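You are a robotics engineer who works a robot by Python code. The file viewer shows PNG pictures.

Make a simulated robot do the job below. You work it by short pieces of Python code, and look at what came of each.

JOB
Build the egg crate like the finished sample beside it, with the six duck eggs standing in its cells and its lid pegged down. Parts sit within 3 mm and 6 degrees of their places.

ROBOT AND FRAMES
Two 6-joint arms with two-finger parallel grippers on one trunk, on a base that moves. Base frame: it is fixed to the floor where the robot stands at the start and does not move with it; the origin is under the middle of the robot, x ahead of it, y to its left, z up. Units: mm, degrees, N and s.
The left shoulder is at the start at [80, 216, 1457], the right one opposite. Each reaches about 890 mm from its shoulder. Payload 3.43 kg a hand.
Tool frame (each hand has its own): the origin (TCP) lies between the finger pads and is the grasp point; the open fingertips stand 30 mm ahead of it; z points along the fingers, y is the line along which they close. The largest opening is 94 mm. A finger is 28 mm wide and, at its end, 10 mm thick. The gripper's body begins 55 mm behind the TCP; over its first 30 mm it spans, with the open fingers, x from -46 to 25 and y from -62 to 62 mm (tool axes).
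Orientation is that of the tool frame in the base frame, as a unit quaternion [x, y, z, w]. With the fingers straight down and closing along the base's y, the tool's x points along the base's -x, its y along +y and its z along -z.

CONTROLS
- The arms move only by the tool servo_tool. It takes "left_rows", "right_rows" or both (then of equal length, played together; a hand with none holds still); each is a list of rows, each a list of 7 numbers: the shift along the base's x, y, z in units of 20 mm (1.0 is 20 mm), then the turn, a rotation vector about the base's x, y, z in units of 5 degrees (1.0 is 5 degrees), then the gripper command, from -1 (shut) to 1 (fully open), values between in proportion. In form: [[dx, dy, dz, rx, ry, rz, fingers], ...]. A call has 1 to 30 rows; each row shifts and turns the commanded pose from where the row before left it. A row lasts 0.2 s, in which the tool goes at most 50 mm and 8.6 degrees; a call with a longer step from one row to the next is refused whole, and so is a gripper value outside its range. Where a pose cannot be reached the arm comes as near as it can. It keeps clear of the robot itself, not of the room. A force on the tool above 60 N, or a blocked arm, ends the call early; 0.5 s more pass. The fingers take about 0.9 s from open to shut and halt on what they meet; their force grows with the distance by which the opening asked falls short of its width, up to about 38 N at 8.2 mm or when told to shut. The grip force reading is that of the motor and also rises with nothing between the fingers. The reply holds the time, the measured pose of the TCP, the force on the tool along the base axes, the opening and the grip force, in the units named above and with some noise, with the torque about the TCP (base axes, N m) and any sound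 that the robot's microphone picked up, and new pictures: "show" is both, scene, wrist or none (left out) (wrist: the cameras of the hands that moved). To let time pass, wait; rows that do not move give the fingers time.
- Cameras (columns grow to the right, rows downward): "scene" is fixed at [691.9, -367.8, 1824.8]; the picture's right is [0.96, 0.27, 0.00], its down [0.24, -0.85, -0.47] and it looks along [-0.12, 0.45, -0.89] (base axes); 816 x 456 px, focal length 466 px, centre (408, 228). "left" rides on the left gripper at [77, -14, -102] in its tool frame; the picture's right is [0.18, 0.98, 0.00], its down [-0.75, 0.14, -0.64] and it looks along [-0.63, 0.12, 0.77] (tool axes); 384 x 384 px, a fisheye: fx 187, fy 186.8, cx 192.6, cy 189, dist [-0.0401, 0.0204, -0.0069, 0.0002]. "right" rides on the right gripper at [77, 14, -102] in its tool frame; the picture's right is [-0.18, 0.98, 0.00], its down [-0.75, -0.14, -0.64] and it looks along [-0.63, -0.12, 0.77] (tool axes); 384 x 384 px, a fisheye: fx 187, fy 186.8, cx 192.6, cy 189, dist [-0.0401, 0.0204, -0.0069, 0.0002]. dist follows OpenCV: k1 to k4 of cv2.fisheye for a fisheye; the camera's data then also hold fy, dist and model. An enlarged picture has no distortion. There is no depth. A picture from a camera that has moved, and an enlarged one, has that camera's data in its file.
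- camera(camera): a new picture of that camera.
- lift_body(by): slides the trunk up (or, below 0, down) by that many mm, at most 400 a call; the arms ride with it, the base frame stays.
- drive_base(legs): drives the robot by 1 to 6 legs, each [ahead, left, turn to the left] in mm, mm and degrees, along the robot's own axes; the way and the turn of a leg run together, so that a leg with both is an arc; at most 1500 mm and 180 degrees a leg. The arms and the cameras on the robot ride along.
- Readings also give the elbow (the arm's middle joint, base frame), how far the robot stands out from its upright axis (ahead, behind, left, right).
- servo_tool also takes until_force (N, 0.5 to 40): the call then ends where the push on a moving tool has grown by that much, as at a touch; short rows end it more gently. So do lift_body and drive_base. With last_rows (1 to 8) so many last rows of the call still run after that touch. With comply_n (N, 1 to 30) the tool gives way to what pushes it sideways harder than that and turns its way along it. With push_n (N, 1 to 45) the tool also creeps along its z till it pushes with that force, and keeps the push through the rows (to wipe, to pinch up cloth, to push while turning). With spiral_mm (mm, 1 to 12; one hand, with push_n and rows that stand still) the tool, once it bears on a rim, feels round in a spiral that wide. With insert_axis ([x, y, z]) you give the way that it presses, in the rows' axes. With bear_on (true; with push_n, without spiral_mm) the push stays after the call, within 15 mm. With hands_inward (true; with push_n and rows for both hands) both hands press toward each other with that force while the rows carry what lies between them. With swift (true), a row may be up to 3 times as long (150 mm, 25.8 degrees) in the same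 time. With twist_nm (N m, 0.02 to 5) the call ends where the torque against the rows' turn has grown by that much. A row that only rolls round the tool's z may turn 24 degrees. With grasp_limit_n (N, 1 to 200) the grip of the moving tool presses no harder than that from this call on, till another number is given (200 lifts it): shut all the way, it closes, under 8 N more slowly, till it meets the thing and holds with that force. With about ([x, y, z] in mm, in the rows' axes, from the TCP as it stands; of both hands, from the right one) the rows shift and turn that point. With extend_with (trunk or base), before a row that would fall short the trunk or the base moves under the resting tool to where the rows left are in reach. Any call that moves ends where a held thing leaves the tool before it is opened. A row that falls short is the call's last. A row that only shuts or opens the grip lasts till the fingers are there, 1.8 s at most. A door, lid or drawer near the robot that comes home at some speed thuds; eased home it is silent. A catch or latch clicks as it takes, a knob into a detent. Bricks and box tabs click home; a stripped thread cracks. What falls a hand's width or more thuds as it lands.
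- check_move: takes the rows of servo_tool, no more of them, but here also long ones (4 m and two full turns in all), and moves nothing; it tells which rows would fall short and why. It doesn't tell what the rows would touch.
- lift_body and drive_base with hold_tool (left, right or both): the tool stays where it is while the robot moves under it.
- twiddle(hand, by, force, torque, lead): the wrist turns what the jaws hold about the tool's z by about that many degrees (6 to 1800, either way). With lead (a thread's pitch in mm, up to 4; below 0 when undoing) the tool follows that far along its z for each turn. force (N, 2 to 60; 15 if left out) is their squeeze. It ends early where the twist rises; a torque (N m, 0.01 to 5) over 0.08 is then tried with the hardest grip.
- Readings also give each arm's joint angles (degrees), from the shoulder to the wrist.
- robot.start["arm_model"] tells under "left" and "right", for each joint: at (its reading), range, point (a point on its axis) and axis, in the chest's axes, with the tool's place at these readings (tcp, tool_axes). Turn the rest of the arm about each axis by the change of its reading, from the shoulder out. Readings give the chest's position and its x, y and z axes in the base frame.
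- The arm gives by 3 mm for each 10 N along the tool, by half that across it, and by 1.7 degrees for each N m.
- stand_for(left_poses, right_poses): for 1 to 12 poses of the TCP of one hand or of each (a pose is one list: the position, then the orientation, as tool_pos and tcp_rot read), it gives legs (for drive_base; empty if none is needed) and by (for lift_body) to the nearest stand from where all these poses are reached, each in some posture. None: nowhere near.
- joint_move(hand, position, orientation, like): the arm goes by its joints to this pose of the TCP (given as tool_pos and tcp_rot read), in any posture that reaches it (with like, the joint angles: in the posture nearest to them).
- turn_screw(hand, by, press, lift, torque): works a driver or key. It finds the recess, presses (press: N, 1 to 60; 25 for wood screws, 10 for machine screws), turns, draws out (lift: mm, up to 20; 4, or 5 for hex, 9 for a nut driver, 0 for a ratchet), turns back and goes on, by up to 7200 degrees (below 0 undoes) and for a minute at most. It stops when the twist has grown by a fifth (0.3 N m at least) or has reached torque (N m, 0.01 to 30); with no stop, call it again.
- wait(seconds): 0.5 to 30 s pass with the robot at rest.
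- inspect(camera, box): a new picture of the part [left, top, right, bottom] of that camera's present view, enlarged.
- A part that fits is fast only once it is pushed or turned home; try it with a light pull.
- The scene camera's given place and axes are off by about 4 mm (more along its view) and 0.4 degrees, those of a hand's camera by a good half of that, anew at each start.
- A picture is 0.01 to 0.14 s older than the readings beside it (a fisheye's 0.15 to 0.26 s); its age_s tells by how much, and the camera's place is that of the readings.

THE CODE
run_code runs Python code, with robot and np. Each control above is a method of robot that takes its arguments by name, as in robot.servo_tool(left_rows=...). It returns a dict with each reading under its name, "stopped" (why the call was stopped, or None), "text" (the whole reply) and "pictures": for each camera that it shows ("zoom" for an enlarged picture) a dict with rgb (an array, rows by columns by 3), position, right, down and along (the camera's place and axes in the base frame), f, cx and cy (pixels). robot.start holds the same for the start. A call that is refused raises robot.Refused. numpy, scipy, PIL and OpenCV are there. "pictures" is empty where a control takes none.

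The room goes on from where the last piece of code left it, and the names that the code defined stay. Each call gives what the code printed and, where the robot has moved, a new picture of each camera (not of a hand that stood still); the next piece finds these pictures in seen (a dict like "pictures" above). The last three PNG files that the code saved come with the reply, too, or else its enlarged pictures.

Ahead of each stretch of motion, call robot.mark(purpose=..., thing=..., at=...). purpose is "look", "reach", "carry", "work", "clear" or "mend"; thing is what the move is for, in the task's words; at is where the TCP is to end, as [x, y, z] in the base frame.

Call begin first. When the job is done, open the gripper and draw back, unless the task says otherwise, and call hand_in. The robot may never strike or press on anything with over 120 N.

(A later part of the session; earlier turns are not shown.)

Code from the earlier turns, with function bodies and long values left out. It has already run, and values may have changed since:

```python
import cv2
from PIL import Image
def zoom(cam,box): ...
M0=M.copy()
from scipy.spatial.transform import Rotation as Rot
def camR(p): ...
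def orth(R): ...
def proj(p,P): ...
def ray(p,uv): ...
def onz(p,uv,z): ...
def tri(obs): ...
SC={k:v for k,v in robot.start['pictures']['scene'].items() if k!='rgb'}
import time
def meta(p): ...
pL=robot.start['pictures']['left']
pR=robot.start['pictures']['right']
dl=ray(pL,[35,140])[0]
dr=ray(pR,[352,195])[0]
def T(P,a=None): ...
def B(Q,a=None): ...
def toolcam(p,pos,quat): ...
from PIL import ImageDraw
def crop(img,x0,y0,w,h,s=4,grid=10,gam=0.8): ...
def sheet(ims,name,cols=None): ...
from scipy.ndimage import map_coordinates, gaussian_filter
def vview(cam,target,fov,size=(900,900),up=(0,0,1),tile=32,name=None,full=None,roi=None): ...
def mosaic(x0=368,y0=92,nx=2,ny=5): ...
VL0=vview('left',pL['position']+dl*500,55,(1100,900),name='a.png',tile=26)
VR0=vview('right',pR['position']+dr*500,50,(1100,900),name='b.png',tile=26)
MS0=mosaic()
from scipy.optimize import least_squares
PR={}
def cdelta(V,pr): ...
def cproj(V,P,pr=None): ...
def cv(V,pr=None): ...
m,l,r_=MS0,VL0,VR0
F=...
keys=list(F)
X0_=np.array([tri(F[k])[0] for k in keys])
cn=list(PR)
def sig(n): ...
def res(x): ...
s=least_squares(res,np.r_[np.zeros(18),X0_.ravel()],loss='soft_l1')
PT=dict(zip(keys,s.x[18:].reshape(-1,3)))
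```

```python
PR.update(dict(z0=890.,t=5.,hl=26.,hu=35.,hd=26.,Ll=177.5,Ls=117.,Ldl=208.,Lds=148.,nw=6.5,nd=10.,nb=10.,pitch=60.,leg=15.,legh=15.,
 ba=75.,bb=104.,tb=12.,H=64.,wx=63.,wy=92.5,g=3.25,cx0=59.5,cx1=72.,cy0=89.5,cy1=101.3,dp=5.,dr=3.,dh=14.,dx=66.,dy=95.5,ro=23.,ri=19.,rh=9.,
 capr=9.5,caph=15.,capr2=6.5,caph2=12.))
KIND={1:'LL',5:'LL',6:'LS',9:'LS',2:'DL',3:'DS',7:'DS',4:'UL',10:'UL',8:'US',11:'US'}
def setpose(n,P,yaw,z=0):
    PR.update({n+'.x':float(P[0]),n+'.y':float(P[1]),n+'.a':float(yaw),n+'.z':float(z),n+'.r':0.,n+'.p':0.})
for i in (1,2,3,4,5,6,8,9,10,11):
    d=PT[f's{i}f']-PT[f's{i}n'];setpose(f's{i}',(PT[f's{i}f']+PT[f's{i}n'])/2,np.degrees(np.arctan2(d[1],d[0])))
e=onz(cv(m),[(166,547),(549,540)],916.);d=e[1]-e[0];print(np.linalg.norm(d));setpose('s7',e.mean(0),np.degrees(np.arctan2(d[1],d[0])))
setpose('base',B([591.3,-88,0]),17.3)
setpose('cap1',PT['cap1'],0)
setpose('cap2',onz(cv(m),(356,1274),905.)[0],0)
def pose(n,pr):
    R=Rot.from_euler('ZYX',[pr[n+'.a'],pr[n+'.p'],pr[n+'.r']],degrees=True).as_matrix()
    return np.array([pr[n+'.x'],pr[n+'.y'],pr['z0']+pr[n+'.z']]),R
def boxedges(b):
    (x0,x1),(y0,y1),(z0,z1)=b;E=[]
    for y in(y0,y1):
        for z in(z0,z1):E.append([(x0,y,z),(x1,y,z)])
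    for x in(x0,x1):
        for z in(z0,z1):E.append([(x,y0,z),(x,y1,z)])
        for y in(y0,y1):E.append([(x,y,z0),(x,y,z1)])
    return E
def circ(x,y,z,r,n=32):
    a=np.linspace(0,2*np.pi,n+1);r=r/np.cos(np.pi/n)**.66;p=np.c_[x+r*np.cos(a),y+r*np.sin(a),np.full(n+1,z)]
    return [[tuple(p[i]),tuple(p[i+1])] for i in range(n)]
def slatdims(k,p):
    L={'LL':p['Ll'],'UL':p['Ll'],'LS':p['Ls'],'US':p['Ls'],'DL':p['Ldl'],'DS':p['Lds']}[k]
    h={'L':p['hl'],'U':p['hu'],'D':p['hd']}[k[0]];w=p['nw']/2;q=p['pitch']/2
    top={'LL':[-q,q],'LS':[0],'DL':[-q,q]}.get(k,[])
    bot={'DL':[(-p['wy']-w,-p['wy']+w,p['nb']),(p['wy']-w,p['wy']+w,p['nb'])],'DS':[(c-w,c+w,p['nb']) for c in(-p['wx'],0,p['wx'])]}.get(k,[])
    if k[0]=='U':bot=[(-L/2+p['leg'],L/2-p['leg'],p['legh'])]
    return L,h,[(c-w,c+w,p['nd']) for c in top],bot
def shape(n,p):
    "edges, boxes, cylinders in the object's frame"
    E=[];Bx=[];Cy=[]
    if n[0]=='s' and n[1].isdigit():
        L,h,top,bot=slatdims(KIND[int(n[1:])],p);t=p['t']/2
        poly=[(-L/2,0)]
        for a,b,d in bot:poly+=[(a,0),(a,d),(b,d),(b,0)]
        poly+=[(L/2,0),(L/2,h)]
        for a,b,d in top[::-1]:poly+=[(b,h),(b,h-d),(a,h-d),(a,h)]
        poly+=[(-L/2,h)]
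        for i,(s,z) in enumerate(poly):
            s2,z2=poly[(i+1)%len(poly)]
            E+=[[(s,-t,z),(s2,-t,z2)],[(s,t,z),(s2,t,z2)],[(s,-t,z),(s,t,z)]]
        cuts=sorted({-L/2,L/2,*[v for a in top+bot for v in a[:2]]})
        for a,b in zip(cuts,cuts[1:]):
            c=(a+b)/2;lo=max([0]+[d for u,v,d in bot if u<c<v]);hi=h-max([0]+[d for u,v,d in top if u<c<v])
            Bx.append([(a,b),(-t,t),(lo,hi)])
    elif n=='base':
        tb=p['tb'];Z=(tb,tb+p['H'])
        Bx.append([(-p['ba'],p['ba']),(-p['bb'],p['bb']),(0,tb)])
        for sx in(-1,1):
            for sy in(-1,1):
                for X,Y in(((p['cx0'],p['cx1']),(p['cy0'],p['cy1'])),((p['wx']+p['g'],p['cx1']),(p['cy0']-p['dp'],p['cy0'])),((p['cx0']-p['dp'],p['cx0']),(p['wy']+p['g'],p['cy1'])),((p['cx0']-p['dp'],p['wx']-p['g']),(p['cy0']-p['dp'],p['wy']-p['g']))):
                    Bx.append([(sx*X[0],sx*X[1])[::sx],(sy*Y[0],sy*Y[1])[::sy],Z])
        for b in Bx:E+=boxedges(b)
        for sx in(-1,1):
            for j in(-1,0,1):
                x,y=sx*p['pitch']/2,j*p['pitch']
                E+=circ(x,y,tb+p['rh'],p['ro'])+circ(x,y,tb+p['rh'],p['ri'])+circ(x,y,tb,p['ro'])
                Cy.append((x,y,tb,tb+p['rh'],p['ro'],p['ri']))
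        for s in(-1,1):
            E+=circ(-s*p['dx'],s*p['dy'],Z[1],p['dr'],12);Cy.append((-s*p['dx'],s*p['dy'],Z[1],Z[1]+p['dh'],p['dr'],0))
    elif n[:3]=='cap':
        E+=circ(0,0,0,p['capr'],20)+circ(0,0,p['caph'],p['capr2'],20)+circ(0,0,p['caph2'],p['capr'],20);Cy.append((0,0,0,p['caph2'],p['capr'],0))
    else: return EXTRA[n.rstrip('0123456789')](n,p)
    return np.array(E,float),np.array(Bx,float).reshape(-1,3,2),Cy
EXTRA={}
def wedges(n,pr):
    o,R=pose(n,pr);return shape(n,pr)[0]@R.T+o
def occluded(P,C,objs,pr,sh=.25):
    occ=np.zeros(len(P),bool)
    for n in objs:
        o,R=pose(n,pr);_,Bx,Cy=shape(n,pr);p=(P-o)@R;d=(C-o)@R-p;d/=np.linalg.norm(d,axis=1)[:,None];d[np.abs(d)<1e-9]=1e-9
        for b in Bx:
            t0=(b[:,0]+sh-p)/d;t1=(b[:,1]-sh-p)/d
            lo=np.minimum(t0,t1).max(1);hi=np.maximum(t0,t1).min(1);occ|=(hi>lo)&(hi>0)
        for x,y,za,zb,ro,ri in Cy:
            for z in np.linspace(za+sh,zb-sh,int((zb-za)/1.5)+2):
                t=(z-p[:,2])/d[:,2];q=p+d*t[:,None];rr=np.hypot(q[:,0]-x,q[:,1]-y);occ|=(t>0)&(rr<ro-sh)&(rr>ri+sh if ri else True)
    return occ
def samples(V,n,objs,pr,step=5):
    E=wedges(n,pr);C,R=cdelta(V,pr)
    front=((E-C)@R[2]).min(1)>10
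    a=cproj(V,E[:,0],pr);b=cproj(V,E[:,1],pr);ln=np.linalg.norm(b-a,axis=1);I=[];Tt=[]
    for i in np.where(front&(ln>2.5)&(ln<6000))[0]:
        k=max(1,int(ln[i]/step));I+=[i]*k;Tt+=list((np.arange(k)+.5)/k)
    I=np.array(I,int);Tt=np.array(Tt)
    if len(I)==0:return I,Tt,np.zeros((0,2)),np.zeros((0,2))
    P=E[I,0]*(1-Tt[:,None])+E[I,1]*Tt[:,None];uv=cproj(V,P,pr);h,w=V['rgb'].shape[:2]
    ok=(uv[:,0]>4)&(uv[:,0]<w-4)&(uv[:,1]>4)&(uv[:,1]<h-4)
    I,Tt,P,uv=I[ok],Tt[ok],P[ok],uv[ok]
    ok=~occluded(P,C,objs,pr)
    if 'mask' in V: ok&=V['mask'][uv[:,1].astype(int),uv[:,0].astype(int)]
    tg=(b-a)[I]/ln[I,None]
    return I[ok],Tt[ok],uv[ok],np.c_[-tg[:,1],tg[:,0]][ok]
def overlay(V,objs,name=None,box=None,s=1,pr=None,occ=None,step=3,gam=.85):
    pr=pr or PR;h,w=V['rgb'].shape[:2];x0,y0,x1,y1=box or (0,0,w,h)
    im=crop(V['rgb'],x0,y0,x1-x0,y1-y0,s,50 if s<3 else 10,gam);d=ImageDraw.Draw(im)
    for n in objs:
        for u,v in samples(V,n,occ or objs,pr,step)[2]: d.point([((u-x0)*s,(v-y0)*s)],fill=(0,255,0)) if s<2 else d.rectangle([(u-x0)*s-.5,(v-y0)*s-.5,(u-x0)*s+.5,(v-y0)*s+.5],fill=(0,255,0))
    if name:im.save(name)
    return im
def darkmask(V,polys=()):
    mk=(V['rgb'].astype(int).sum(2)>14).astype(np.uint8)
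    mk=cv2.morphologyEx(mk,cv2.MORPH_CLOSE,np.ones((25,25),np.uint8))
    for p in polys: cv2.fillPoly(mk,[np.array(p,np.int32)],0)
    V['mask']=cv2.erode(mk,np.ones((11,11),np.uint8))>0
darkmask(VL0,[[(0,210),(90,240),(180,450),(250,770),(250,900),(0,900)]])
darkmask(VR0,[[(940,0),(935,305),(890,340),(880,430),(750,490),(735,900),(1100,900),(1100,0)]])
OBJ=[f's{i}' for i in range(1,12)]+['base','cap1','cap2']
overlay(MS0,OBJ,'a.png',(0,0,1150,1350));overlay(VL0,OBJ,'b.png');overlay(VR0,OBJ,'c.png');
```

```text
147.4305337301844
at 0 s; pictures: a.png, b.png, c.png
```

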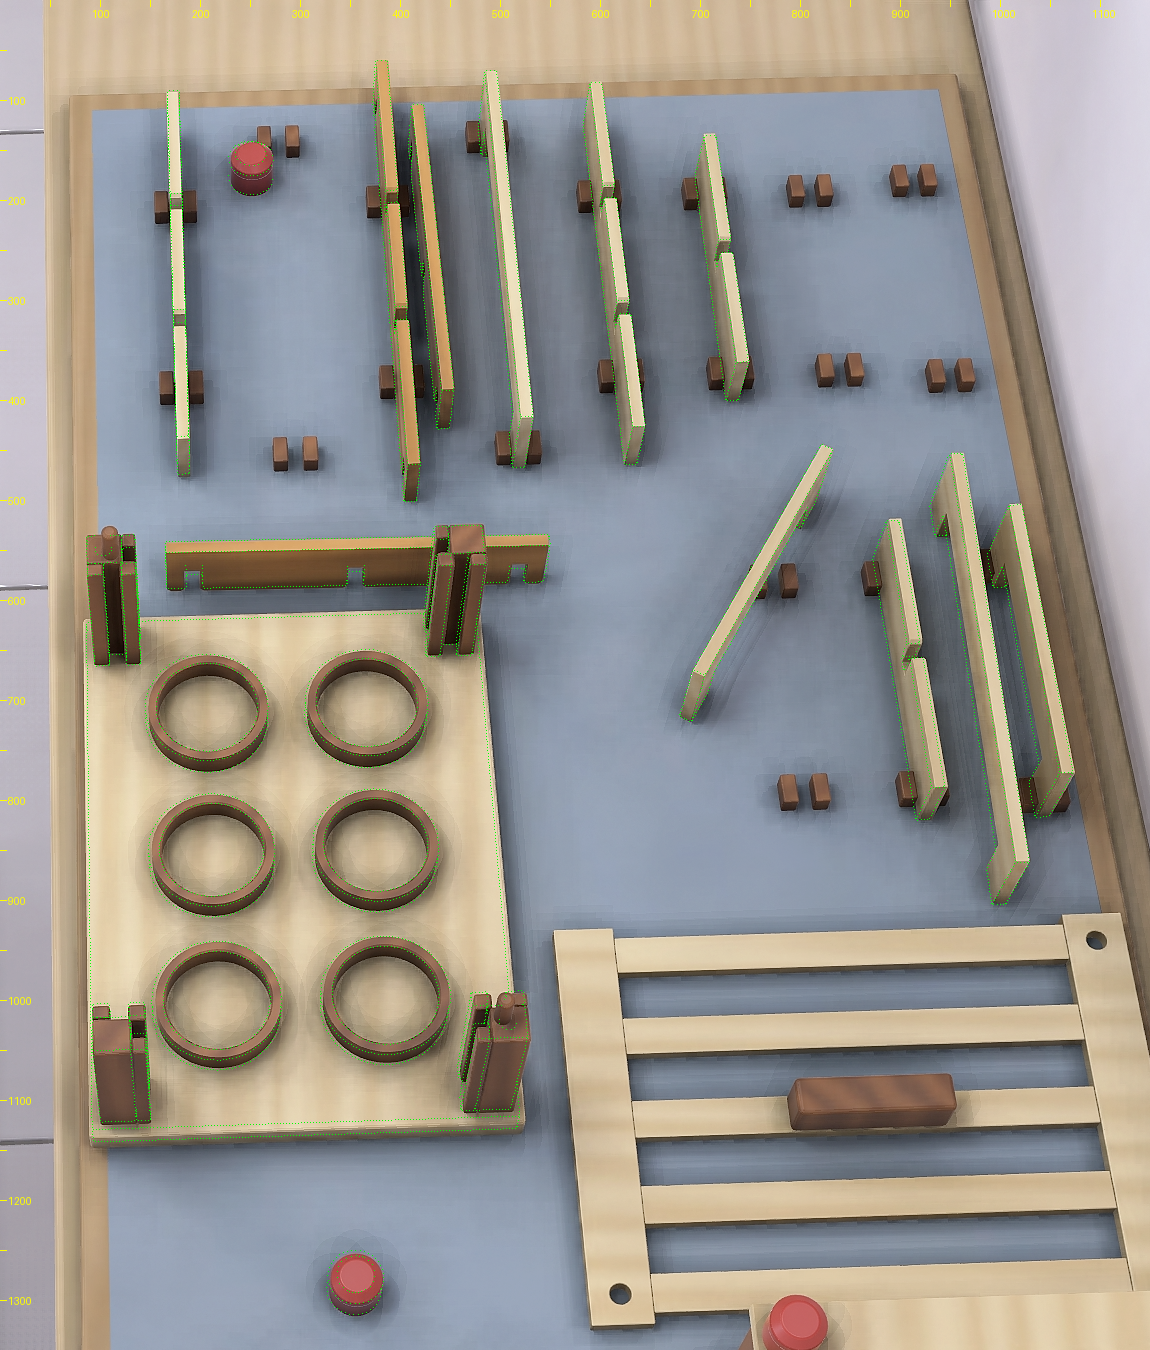

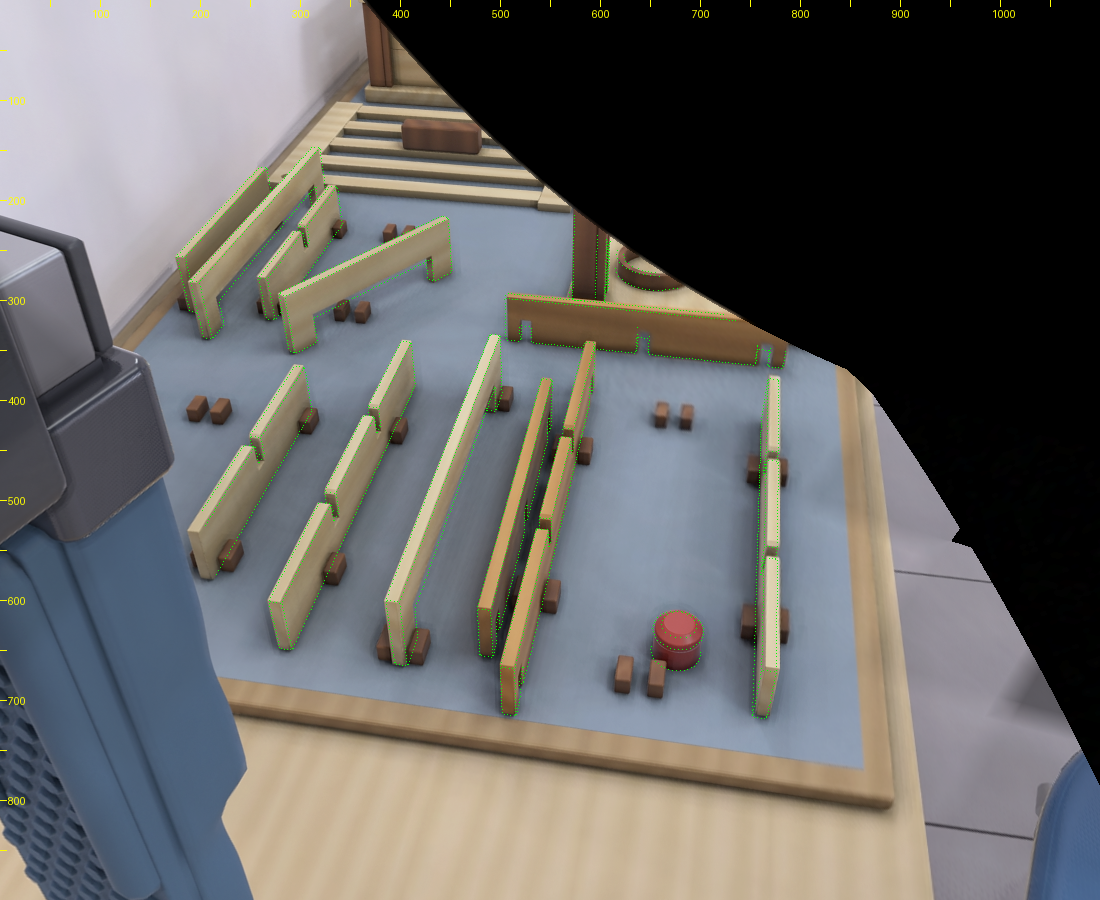

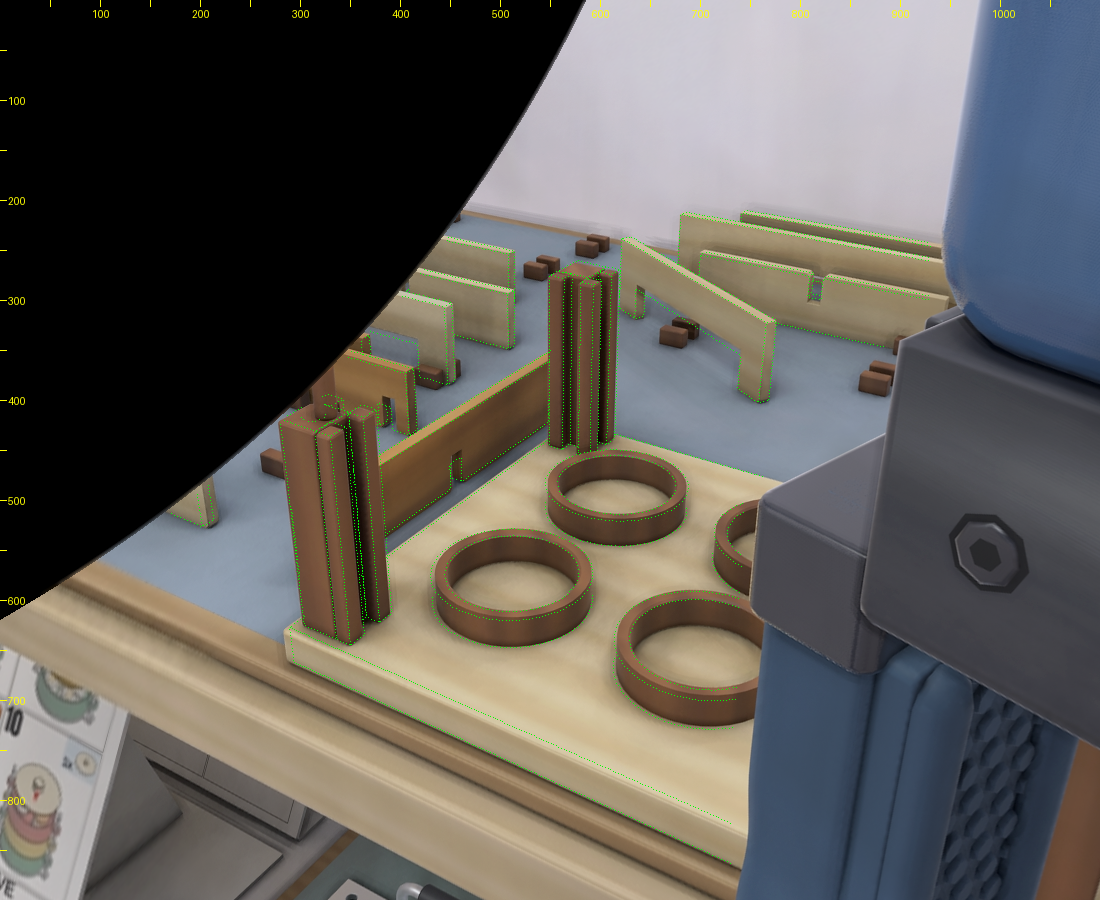

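```python
def findedge(V,uv,nr,R):
    if '_g' not in V: V['_g']=[gaussian_filter(np.sqrt(V['rgb'][:,:,c].astype(np.float32)+4)*12,.7) for c in range(3)]
    s=np.arange(-R-1,R+1.01,.5);tg=np.c_[nr[:,1],-nr[:,0]];prof=np.zeros((len(uv),len(s),3))
    for k in(-1.5,0,1.5):
        q=uv[:,None,:]+s[None,:,None]*nr[:,None,:]+k*tg[:,None,:]-.5
        for c in range(3):prof[:,:,c]+=map_coordinates(V['_g'][c],[q[...,1],q[...,0]],order=1,mode='nearest')/3
    g=np.linalg.norm(prof[:,2:]-prof[:,:-2],axis=2);ss=s[1:-1]
    pk=np.zeros_like(g,bool);pk[:,1:-1]=(g[:,1:-1]>=g[:,:-2])&(g[:,1:-1]>g[:,2:])
    sc=np.where(pk,np.minimum(g,25)*np.exp(-.5*(ss/(R*.7))**2),0);j=sc.argmax(1).clip(1,len(ss)-2);i=np.arange(len(uv))
    a,b,c=g[i,j-1],g[i,j],g[i,j+1];off=ss[j]+.25*((a-c)/np.minimum(a-2*b+c,-1e-6)).clip(-1,1)
    return off,np.where(sc.max(1)>0,b,0)
def fit(items,free,Rs=(5,3,2),pr=None,prior=None,step=5,quiet=False,thr=4,extra=None):
    "items: list of (view, objects fitted, occluders[, overrides])"
    pr=PR if pr is None else pr
    prior=prior or {}
    p00={k:pr[k] for k in free}
    for R in Rs:
        obs=[]
        for it in items:
            V,objs,occ=it[:3];ov=it[3] if len(it)>3 else (lambda p:p)
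            for n in objs:
                I,Tt,uv,nr=samples(V,n,occ,ov(pr),step)
                if len(I)==0:continue
                off,g=findedge(V,uv,nr,R*V.get('rs',1));k=g>thr
                if k.sum()==0:continue
                cnt=np.bincount(I[k])[I[k]]
                obs.append((V,n,ov,I[k],Tt[k,None],(uv+off[:,None]*nr)[k],nr[k],np.minimum(g[k]/15,1)*np.minimum(1,(8/cnt)**.35)*V.get('w',1)))
        def res(x,parts=False):
            p=dict(pr);p.update(zip(free,x));o=[];cache={}
            for V,n,ov,I,Tt,q,nr,w in obs:
                key=(n,id(ov) if len(items[0])>3 or any(len(i)>3 for i in items) else 0)
                if key not in cache:cache[key]=wedges(n,ov(p))
                E=cache[key];P=E[I,0]*(1-Tt)+E[I,1]*Tt
                o.append(((cproj(V,P,p)-q)*nr).sum(1)*(1 if parts else w))
            if parts:return o
            o=np.concatenate(o);o=np.sign(o)*np.sqrt(np.log1p((o/.7)**2))*.7
            pri=[]
            for k,v in zip(free,x):
                if k in prior:pri.append((v-prior[k][0])/prior[k][1])
                elif k.split('.')[0] in('scene','left','right'):pri.append(v/sig(k))
                else:pri.append((v-p00[k])/5)
            return np.r_[o,pri,extra(p) if extra else []]
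        x=np.array([pr[k] for k in free],float)
        for it_ in range(3):
            r0=res(x);J=np.stack([(res(x+np.eye(len(x))[i]*1e-3)-r0)/1e-3 for i in range(len(x))],1)
            dx=-np.linalg.solve(J.T@J+1e-6*np.eye(len(x)),J.T@r0)
            for al in(1,.5,.25,.1,0):
                if (res(x+al*dx)**2).sum()<=(r0**2).sum():break
            x=x+al*dx
        pr.update(zip(free,map(float,x)))
    sd=np.sqrt(np.diag(np.linalg.inv(J.T@J+1e-9*np.eye(len(x)))))
    if not quiet:
        o=np.concatenate(res(x,True));print('n',len(o),'med px',round(float(np.median(np.abs(o))),2),'within1',round(float((np.abs(o)<1).mean()),2))
    return dict(zip(free,sd))
def show(keys,sd=None,pr=None):
    pr=pr or PR;print('  '.join(f"{k}={pr[k]:.2f}"+(f"±{sd[k]:.2f}" if sd and k in sd else '') for k in keys))
def showobj(ns,pr=None):
    pr=pr or PR
    for n in ns:print(n,'T',T([pr[n+'.x'],pr[n+'.y'],pr[n+'.z']]),'yaw',round(pr[n+'.a'],2),'r,p',round(pr[n+'.r'],2),round(pr[n+'.p'],2))
CAM=[f'{c}.{i}' for c in('scene','left','right') for i in range(6)]
DIM='z0 t hl hu hd Ll Ls Ldl Lds nw nd nb pitch leg legh ba bb tb H wx wy g cx0 cx1 cy0 cy1 dp dx dy ro ri rh capr caph capr2 caph2'.split()
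PO=lambda ns,c='xya':[f'{n}.{k}' for n in ns for k in c]
t0=time.time()
PR['tb']=11;PR['rh']=10;PR['H']=65
sd=fit([(V,OBJ,OBJ) for V in(MS0,VL0,VR0)],CAM+DIM+PO(OBJ[:12])+PO(['cap1','cap2'],'xy'),Rs=(5,4,3,2,2))
print(time.time()-t0);show(CAM,sd);show(DIM,sd);showobj(OBJ)
overlay(MS0,OBJ,'a.png',(60,500,560,1160),2);overlay(VR0,OBJ,'c.png',(250,200,850,750),2);
```

```text
n 9113 med px 0.23 within1 0.91
44.29257822036743
scene.0=-8.07±1.07  scene.1=3.46±1.10  scene.2=8.66±2.05  scene.3=0.37±0.04  scene.4=0.80±0.04  scene.5=0.40±0.06  left.0=-0.22±1.14  left.1=6.65±0.90  left.2=4.68±0.92  left.3=0.15±0.03  left.4=-0.33±0.05  left.5=0.30±0.05  right.0=0.00±1.04  right.1=-1.36±0.91  right.2=-2.78±0.90  right.3=-0.09±0.02  right.4=-0.02±0.05  right.5=0.47±0.05
z0=891.72±1.08  t=4.86±0.03  hl=27.32±0.10  hu=35.32±0.11  hd=27.21±0.09  Ll=177.14±0.38  Ls=117.75±0.28  Ldl=206.60±0.48  Lds=146.73±0.33  nw=6.20±0.09  nd=12.24±0.32  nb=14.28±0.21  pitch=59.76±0.12  leg=15.58±0.13  legh=17.82±0.14  ba=76.23±0.17  bb=106.06±0.23  tb=11.32±0.08  H=63.66±0.15  wx=63.58±0.14  wy=93.43±0.20  g=2.98±0.04  cx0=59.27±0.13  cx1=72.29±0.15  cy0=89.74±0.19  cy1=102.24±0.22  dp=4.59±0.05  dx=64.41±0.36  dy=95.31±0.46  ro=22.32±0.05  ri=18.85±0.05  rh=9.69±0.05  capr=8.81±0.05  caph=17.40±0.19  capr2=5.81±0.08  caph2=14.10±0.17
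s1 T [558.62 180.76   0.  ] yaw 106.81 r,p 0.0 0.0
s2 T [648.2  179.74   0.  ] yaw 106.76 r,p 0.0 0.0
s3 T [662.85 184.8    0.  ] yaw 107.72 r,p 0.0 0.0
s4 T [692.96 179.4    0.  ] yaw 106.75 r,p 0.0 0.0
s5 T [737.76 179.26   0.  ] yaw 106.75 r,p 0.0 0.0
s6 T [782.58 179.37   0.  ] yaw 106.7 r,p 0.0 0.0
s7 T [623.02  39.83   0.  ] yaw 16.45 r,p 0.0 0.0
s8 T [776.35  22.42   0.  ] yaw 75.27 r,p 0.0 0.0
s9 T [830.63 -15.54   0.  ] yaw 106.69 r,p 0.0 0.0
s10 T [854.83 -21.04   0.  ] yaw 105.41 r,p 0.0 0.0
s11 T [875.37 -15.8    0.  ] yaw 106.66 r,p 0.0 0.0
base T [592.44 -86.75   0.  ] yaw 16.82 r,p 0.0 0.0
cap1 T [591.86 244.15   0.  ] yaw 0.0 r,p 0.0 0.0
cap2 T [ 605.19 -248.64    0.  ] yaw 0.0 r,p 0.0 0.0
at 0 s; pictures: a.png, c.png
```

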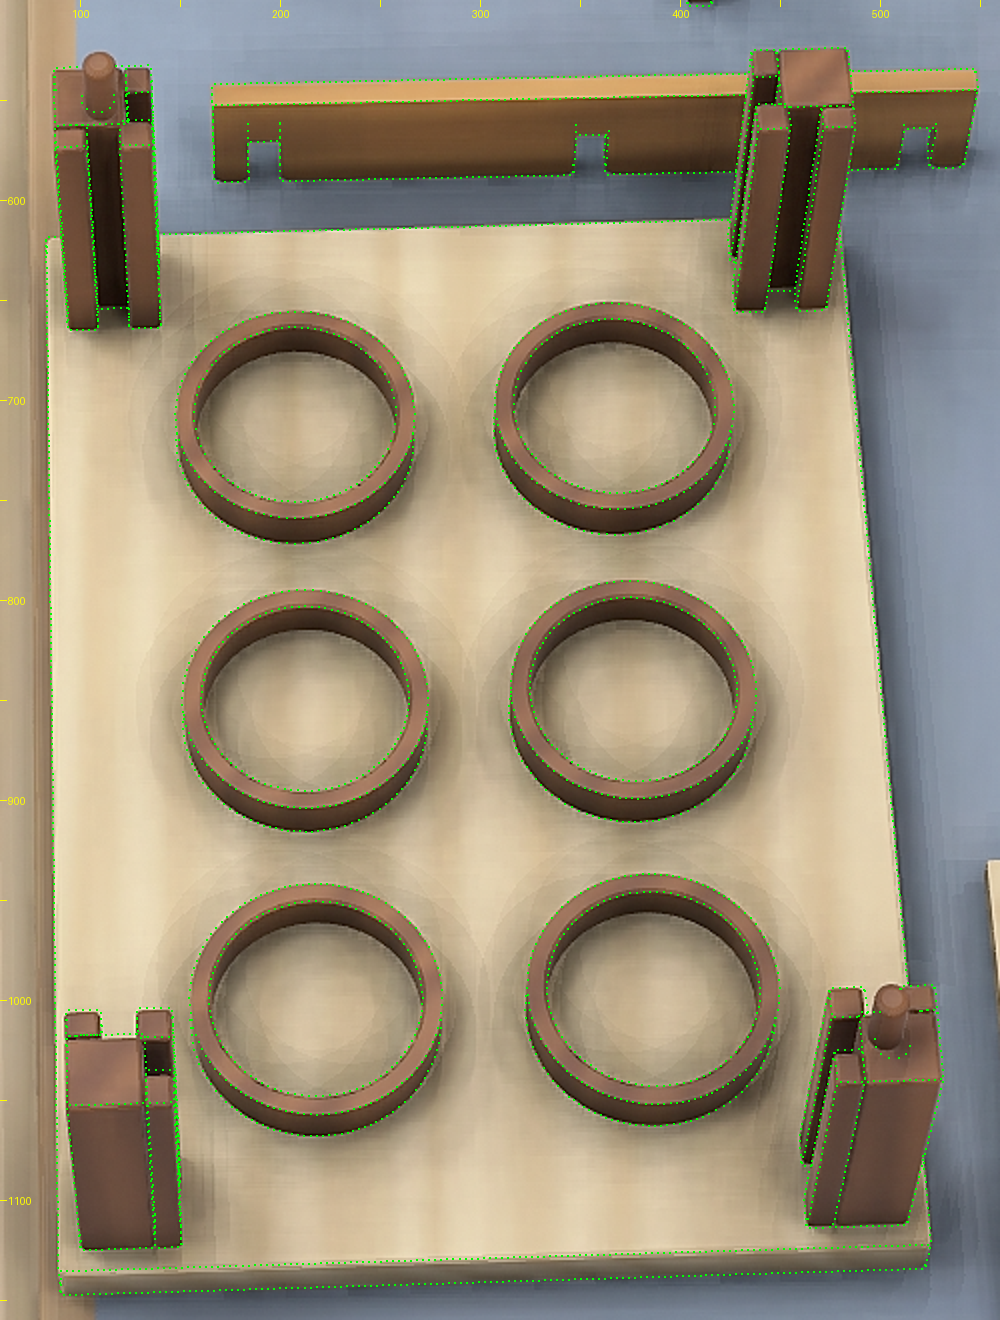

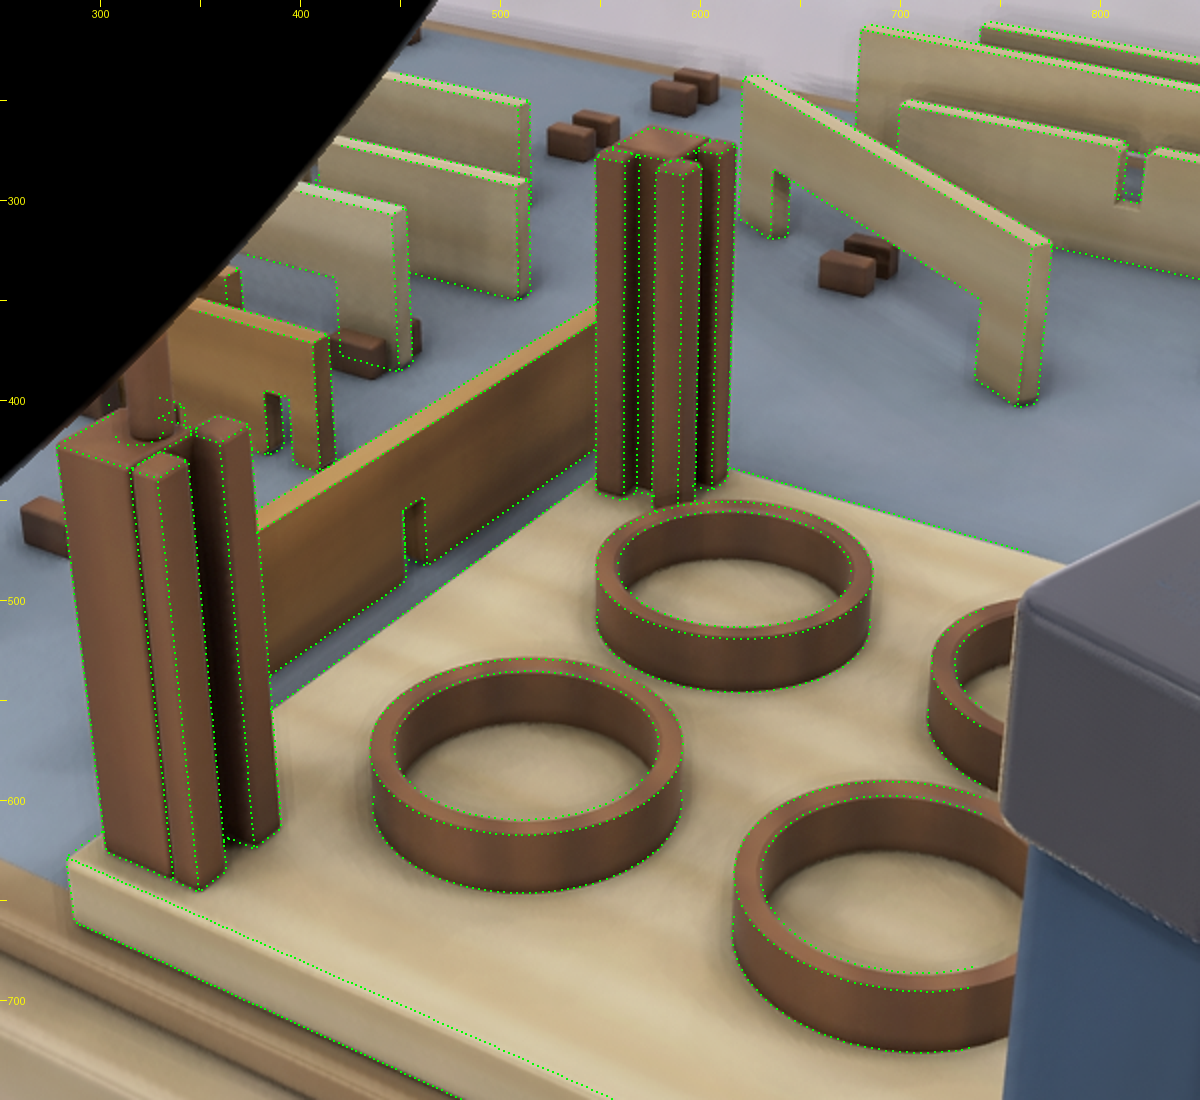

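```python
AM=robot.start['arm_model']
def fk(hand,q):
    a=AM[hand];R=np.eye(3);t=np.zeros(3);pts=[]
    for i in range(7):
        ax=np.array(a['axis'][i]);p=np.array(a['point'][i]);pts.append(R@p+t)
        if np.linalg.norm(ax)<.5:continue
        Ri=Rot.from_rotvec(ax/np.linalg.norm(ax)*np.radians(q[i]-a['at'][i])).as_matrix()
        t=R@(p-Ri@p)+t;R=R@Ri
    return R@np.array(a['tcp'])+t,R@np.array(a['tool_axes']).T,pts
def toolR(yawx,lean=None):
    "fingers down, tool x at azimuth yawx (deg, base frame)"
    a=np.radians(yawx);x=np.array([np.cos(a),np.sin(a),0]);z=np.array([0,0,-1.]);R=np.c_[x,np.cross(z,x),z]
    return R if lean is None else Rot.from_rotvec(np.radians(lean)).as_matrix()@R
def ik(hand,P,R,chest,head,q0=None):
    Rc=Rot.from_euler('z',head,degrees=True).as_matrix();p=Rc.T@(np.array(P)-chest);Rl=Rc.T@R
    idx=[0,1,3,4,5,6]
    if q0 is None:
        sh=np.array(AM[hand]['point'][0]);az=np.degrees(np.arctan2(p[1]-sh[1],p[0]-sh[0]));s=1 if hand=='left' else -1
        yx=(np.degrees(np.arctan2(Rl[1,0],Rl[0,0]))-180+180)%360-180
        q0=np.array([s*az,30,0,70,0,-100,yx-az])
    def f(x):
        q=np.zeros(7);q[idx]=x;a,b,_=fk(hand,q);return np.r_[a-p,Rot.from_matrix(b@Rl.T).as_rotvec()*300]
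    s=least_squares(f,np.array(q0)[idx]);q=np.zeros(7);q[idx]=s.x
    rg=np.array(AM[hand]['range']);mg=np.minimum(q-rg[:,0],rg[:,1]-q)[idx]
    return q,float(np.linalg.norm(s.fun)),float(mg.min())
AT=17.0
def tl(v,u,z):return B([v,u,z],np.radians(AT))
PL={'s1':(558,181,935,107),'s1up':(558,181,1040,107),'s5':(738,180,935,107),'s6':(782,180,935,107),'s2':(648,93,935,107),'s10':(855,-21,945,107),'s11':(850,-16,945,107),'s11up':(850,-16,1030,107),'s7':(623,40,935,197),'wallN':(528,-87,950,107),'wallNup':(528,-87,1030,107),'wallF':(656,-87,950,107),'wallR':(592,-181,950,197),'wallL':(592,7,1030,197),'cap1':(592,244,930,150)}
PRt={'egg':(570,-330,950,197),'egg2':(645,-460,950,197),'eggup':(570,-330,1050,197),'cell':(562,-27,960,197),'cellup':(562,-147,1050,197),'lid':(780,-185,930,287),'lidp':(592,-87,1010,197)}
for vb,ub,dz in[(150,-100,0),(190,-100,0),(190,-100,40),(170,-60,0),(200,-160,0)]:
    ch=tl(vb,ub,1457.5+dz);print('base',vb,ub,dz)
    for hand,PP in(('left',PL),('right',PRt)):
        print('  ',' '.join(f"{k}:{(lambda o:f'{o[0][3]:.0f}/{o[0][5]:.0f}/{o[0][6]:.0f}'+('!' if o[1]>1 or o[2]<0 else ''))(ik(hand,tl(*v[:3]),toolR(v[3]),ch,AT))}" for k,v in PP.items()))
print(T(onz(cv(MS0),[(970,0),(1100,520),(1404,2040),(45,0),(66,2040)],883),np.radians(16.75)),T([PR['s11.x'],PR['s11.y'],0],np.radians(16.75)))
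```

```text
base 150 -100 0
   s1:108/-105/-101 s1up:122/-124/-101! s5:69/-95/-97 s6:54/-89/-97 s2:92/-102/-87 s10:12/-68/-78! s11:12/-69/-78! s11up:34/-89/-78 s7:96/-103/11 wallN:106/-107/-56 wallNup:116/-122/-56! wallF:83/-102/-65 wallR:83/-102/39 wallL:113/-121/17! cap1:98/-103/-67
   egg:109/-108/-2 egg2:90/-104/-19 eggup:122/-126/-2! cell:91/-106/41 cellup:116/-125/27! lid:48/-86/-77 lidp:101/-115/32
base 190 -100 0
   s1:114/-105/-103 s1up:129/-125/-103! s5:80/-99/-98 s6:68/-95/-97 s2:100/-104/-87 s10:31/-79/-77 s11:36/-82/-77 s11up:56/-99/-77 s7:103/-105/12 wallN:111/-108/-52 wallNup:122/-122/-52! wallF:91/-104/-62 wallR:90/-104/43 wallL:120/-122/19! cap1:105/-104/-69
   egg:116/-108/-3 egg2:98/-106/-21 eggup:129/-127/-3! cell:98/-107/45 cellup:123/-126/30! lid:63/-92/-76 lidp:107/-117/35!
base 190 -100 40
   s1:107/-98/-103 s1up:124/-117/-103! s5:72/-92/-98 s6:59/-87/-97 s2:93/-97/-87 s10:12/-66/-77! s11:12/-66/-77! s11up:49/-92/-77 s7:97/-97/12 wallN:105/-100/-52 wallNup:117/-115/-52! wallF:84/-97/-62 wallR:84/-97/43 wallL:115/-115/19 cap1:98/-97/-69
   egg:109/-100/-3 egg2:92/-99/-21 eggup:124/-119/-3! cell:91/-100/45 cellup:118/-119/30! lid:54/-84/-76 lidp:102/-110/35
base 170 -60 0
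   s1:112/-105/-95 s1up:126/-125/-95! s5:76/-98/-93 s6:62/-93/-93 s2:95/-103/-81 s10:12/-69/-74! s11:12/-69/-74! s11up:41/-92/-74 s7:98/-104/17 wallN:104/-107/-49 wallNup:115/-121/-49! wallF:82/-102/-59 wallR:81/-101/45 wallL:114/-121/23! cap1:104/-104/-61
   egg:112/-108/-10 egg2:91/-104/-25 eggup:125/-126/-10! cell:100/-108/39 cellup:122/-126/22! lid:60/-91/-80 lidp:108/-117/29!
base 200 -160 0
   s1:113/-105/-114 s1up:127/-125/-114! s5:79/-99/-105 s6:67/-95/-104 s2:102/-104/-96 s10:45/-86/-82 s11:48/-87/-83 s11up:64/-103/-83 s7:106/-105/3 wallN:118/-108/-60 wallNup:129/-123/-60! wallF:98/-106/-69 wallR:100/-106/37 wallL:124/-123/9! cap1:102/-104/-78
   egg:117/-108/9 egg2:103/-107/-13 eggup:130/-127/9! cell:90/-105/51 cellup:118/-125/39! lid:60/-91/-69 lidp:101/-115/43
[[ 916.56  351.94  883.  ]
 [ 924.52   71.2   883.  ]
 [ 917.02 -489.98  883.  ]
 [ 501.9   362.84  883.  ]
 [ 506.33 -475.83  883.  ]] [875.47  -8.93   0.  ]
at 0 s; pictures: none, as the robot has not moved
```

```python
for zz in(0,100,200): print(zz,T(onz(pR,np.array([(470,335),(650,250),(850,190)])/3,zz)))
for zz in(150,250,350): print('base front',zz,onz(pR,np.array([(500,108),(600,103),(700,85)])/3,zz))
print(tri([(SC,(262,355)),(pR,np.array((487,55))/3)]))
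PL['wallNup']=(528,-87,1035,107);PL['wallLup']=PL['wallL']=(592,7,1035,197);PL['wallRup']=(592,-181,1035,197);PL['s1up']=(558,181,1035,107);PL['s10']=(855,-21,943,107);PL['s9']=(830,-16,933,107)
PRt['eggup']=(570,-330,1030,197);PRt['cellup']=(562,-147,1030,197);PRt['lidp']=(592,-87,1030,197)
for vb,ub,dz in[(200,-180,50),(215,-150,50),(215,-200,50),(230,-150,50),(100,-120,50)]:
    ch=tl(vb,ub,1457.5+dz);print('base',vb,ub,dz)
    for hand,PP in(('left',PL),('right',PRt)):
        print('  ',' '.join(f"{k}:{(lambda o:f'{o[0][3]:.0f}/{o[0][5]:.0f}/{o[0][6]:.0f}'+('!' if o[1]>1 or o[2]<0 else ''))(ik(hand,tl(*v[:3]),toolR(v[3]),ch,AT))}" for k,v in PP.items()))
```

```text
0 [[ 506.21 -523.84    0.  ]
 [ 516.16 -128.13    0.  ]
 [ 539.26  311.75    0.  ]]
100 [[ 490.52 -493.22  100.  ]
 [ 499.57 -133.47  100.  ]
 [ 520.57  266.43  100.  ]]
200 [[ 474.83 -462.6   200.  ]
 [ 482.97 -138.81  200.  ]
 [ 501.87  221.12  200.  ]]
base front 150 [[ 215.53 -173.76  150.  ]
 [ 239.77  -19.97  150.  ]
 [ 223.25  142.6   150.  ]]
base front 250 [[ 232.2  -163.89  250.  ]
 [ 253.88  -26.28  250.  ]
 [ 239.1   119.19  250.  ]]
base front 350 [[ 248.86 -154.01  350.  ]
 [ 267.99  -32.58  350.  ]
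 [ 254.95   95.78  350.  ]]
(array([ 142.59, -163.26,  275.17]), [4.249010879214635, 4.249010879214573])
base 200 -180 50
   s1:103/-96/-118 s1up:119/-114/-118 s5:68/-89/-107 s6:54/-84/-106 s2:93/-95/-99 s10:24/-71/-84 s11:31/-75/-85 s11up:57/-95/-85 s7:98/-96/-1 wallN:111/-98/-64 wallNup:124/-114/-64 wallF:91/-97/-72 wallR:94/-98/35 wallL:119/-114/5 cap1:91/-94/-81 wallLup:119/-114/5 wallRup:107/-113/35 s9:40/-77/-85
   egg:108/-99/13 egg2:96/-98/-10 eggup:120/-113/13 cell:78/-95/53 cellup:107/-112/41 lid:44/-79/-67 lidp:94/-109/45
base 215 -150 50
   s1:107/-96/-114 s1up:123/-114/-114 s5:74/-91/-104 s6:62/-87/-103 s2:96/-96/-94 s10:35/-76/-81 s11:39/-78/-82 s11up:61/-97/-82 s7:100/-96/4 wallN:111/-98/-57 wallNup:124/-114/-57 wallF:92/-97/-67 wallR:93/-98/40 wallL:120/-114/11 cap1:96/-95/-78 wallLup:120/-114/11 wallRup:106/-113/40 s9:46/-80/-81
   egg:111/-98/7 egg2:97/-98/-15 eggup:123/-113/7 cell:85/-97/52 cellup:113/-113/39 lid:55/-84/-70 lidp:101/-111/43
base 215 -200 50
   s1:103/-96/-122 s1up:119/-114/-122 s5:70/-90/-110 s6:57/-85/-109 s2:95/-96/-102 s10:38/-78/-86 s11:42/-80/-87 s11up:63/-97/-87 s7:100/-96/-4 wallN:114/-98/-66 wallNup:127/-114/-66 wallF:95/-98/-74 wallR:98/-98/33 wallL:121/-114/2 cap1:91/-94/-85 wallLup:121/-114/2 wallRup:111/-114/33 s9:48/-81/-87
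   egg:109/-98/17 egg2:99/-98/-7 eggup:122/-113/17 cell:76/-95/56 cellup:107/-112/45 lid:47/-80/-65 lidp:94/-109/48
base 230 -150 50
   s1:109/-96/-115 s1up:125/-114/-115 s5:78/-92/-105 s6:67/-89/-104 s2:99/-96/-95 s10:44/-80/-81 s11:47/-82/-81 s11up:66/-99/-81 s7:103/-96/5 wallN:112/-98/-55 wallNup:126/-114/-55 wallF:94/-98/-66 wallR:95/-98/41 wallL:123/-114/12 cap1:99/-95/-79 wallLup:123/-114/12 wallRup:108/-113/41 s9:52/-83/-81
   egg:113/-98/8 egg2:100/-99/-16 eggup:126/-113/8 cell:87/-98/53 cellup:115/-113/41 lid:60/-85/-69 lidp:103/-111/45
base 100 -120 50
   s1:90/-95/-103 s1up:106/-113/-103 s5:32/-74/-99 s6:12/-63/-98! s2:72/-90/-90 s10:12/-61/-80! s11:12/-61/-81! s11up:12/-70/-81! s7:77/-92/7 wallN:92/-97/-62 wallNup:105/-112/-62 wallF:63/-89/-69 wallR:67/-90/34 wallL:99/-111/12 cap1:78/-91/-67 wallLup:99/-111/12 wallRup:82/-105/34 s9:12/-61/-80!
   egg:92/-97/1 egg2:71/-92/-15 eggup:104/-112/1 cell:70/-93/39 cellup:97/-110/26 lid:12/-62/-76! lidp:85/-106/31
at 0 s; pictures: none, as the robot has not moved
```

```python
print(T(onz(SC,[(160,380),(100,456)],0)),T(onz(SC,[(130,385),(108,456)],200)),T(onz(SC,[(20,285),(0,340)],700)))
print('base outline',T(onz(SC,[(160,305),(175,350),(225,392),(260,403),(292,378),(312,318)],150)))
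z=zoom('scene',[0,240,330,456])
```

```text
[[-373.65 -216.42    0.  ]
 [-528.56 -469.59    0.  ]] [[-368.93 -266.84  200.  ]
 [-385.08 -479.81  200.  ]] [[-427.57  -99.65  700.  ]
 [-425.56 -241.    700.  ]]
base outline [[-356.14   27.55  150.  ]
 [-266.48 -142.04  150.  ]
 [ -66.53 -290.95  150.  ]
 [  57.4  -330.25  150.  ]
 [ 158.77 -251.43  150.  ]
 [ 214.14  -39.47  150.  ]]
at 0 s; pictures: 245_zoom.png
```

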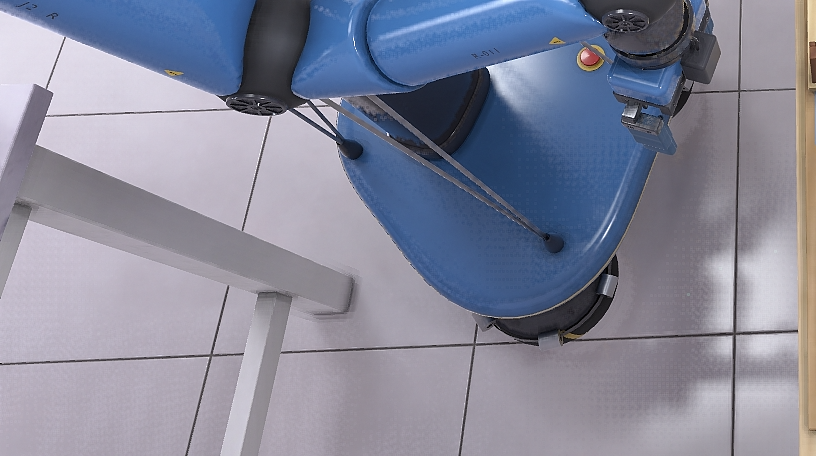

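```python
def brief(r,hands=('left','right')):
    print('t',r.get('t'),'stopped',r.get('stopped'),'chest',r.get('chest position'))
    for h in hands:
        if h+'_tool_pos' in r: print(h,r[h+'_tool_pos'],r[h+'_tcp_rot'],'F',r[h+'_contact_force'],'Tq',r[h+'_ft_torque'],'open',r[h+'_opening'],'grip',r[h+'_grip_force'],'q',r[h+'_joint angles'])
LOG=[]
def log(r):
    e={k:v for k,v in r.items() if k not in('pictures','text')}
    for h in('left','right'): e['cam'+h]=meta(robot.camera(camera=h)['pictures'][h])
    LOG.append(e);return e
LOG.append({**{k:v for k,v in robot.start.items() if k not in('pictures','text')},'camleft':meta(pL),'camright':meta(pR)})
robot.mark(purpose='reach',thing='crate parts on the table',at=[513,695,1150])
r=robot.lift_body(by=50);brief(r);log(r)
p=B([205,-170,0],np.radians(17))[:2];th=np.radians(17)
Vm=np.array([[np.sin(th)/th,-(1-np.cos(th))/th],[(1-np.cos(th))/th,np.sin(th)/th]]);al=np.linalg.solve(Vm,p);print(p,al)
r=robot.drive_base(legs=[[float(al[0]),float(al[1]),17.0]]);print(r['text']);log(r);
```

```text
t 1.2 stopped None chest [1.7, 0.8, 1505.8]
left [489.1, 682.6, 1149.0] [0.0, 1.0, 0.0, -0.001] F [0.4, -0.1, -0.1] Tq [-0.01, -0.05, 0.01] open 94.2 grip 0.2 q [48.8, 50.8, 0.0, 54.6, 0.0, -105.4, -48.8]
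right [451.5, -94.6, 1049.7] [0.0, 1.0, 0.0, 0.0] F [1.1, 0.0, -0.1] Tq [-0.02, 0.01, -0.02] open 94.3 grip 0.1 q [-18.0, 7.9, 0.0, 107.2, 0.0, -115.1, 18.0]
[ 245.75 -102.64] [ 228.71 -138.34]
t: 3.8
left_tool_pos: [515.7, 692.2, 1148.9]
left_tcp_rot: [-0.148, 0.989, 0.0, -0.001]
left_contact_force: [-0.1, 0.4, -0.8]
left_ft_torque: [0.0, 0.0, 0.02]
left_opening: 94.2
left_grip_force: 0.2
left_joint angles: [48.8, 50.8, 0.0, 54.6, 0.0, -105.5, -48.8]
left_elbow: [387.1, 404.2, 1303.7]
right_tool_pos: [707.3, -60.2, 1048.5]
right_tcp_rot: [-0.148, 0.989, 0.0, -0.002]
right_contact_force: [0.5, 0.4, -0.1]
right_ft_torque: [-0.01, -0.01, 0.0]
right_opening: 94.3
right_grip_force: 0.1
right_joint angles: [-18.1, 8.0, 0.0, 107.3, 0.0, -115.2, 18.1]
right_elbow: [458.2, -235.2, 1151.0]
trunk travel left (down, up): [-838.0, 2.0]
robot x, y, heading: [248.8, -103.1, 16.8]
stands out: [545.0, 355.0, 744.0, 375.0]
chest position: [250.0, -103.0, 1507.1]
chest axes: [[0.9561, 0.2929, -0.0018], [-0.2929, 0.9561, 0.0005], [0.0019, 0.0, 1.0]]
at 4 s; pictures: scene, right, left
```

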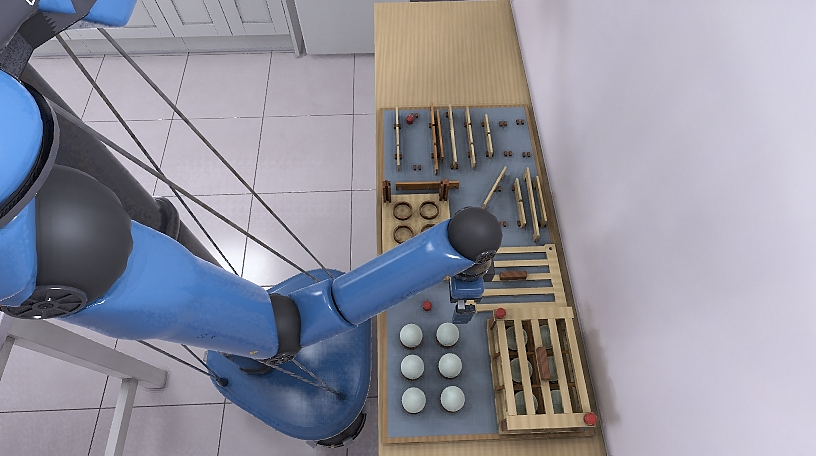

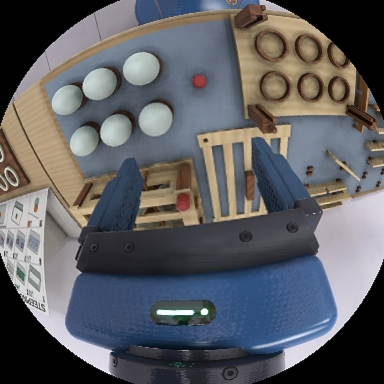

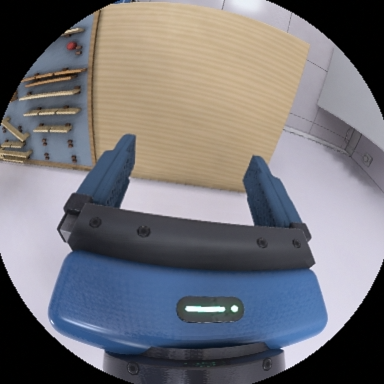

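```python
UZ=(0,0,1)
VR1=vview('right',tl(592,-105,930),85,(1200,1100),name='a.png',tile=34)
VR2=vview('right',tl(640,-385,915),75,(1100,1000),name='b.png',tile=44)
VR3=vview('right',tl(760,-250,920),80,(1200,800),name='c.png',tile=50)
VL1=vview('left',tl(700,120,905),50,(1100,800),tile=24)
```

```text
at 4 s; pictures: a.png, b.png, c.png
```

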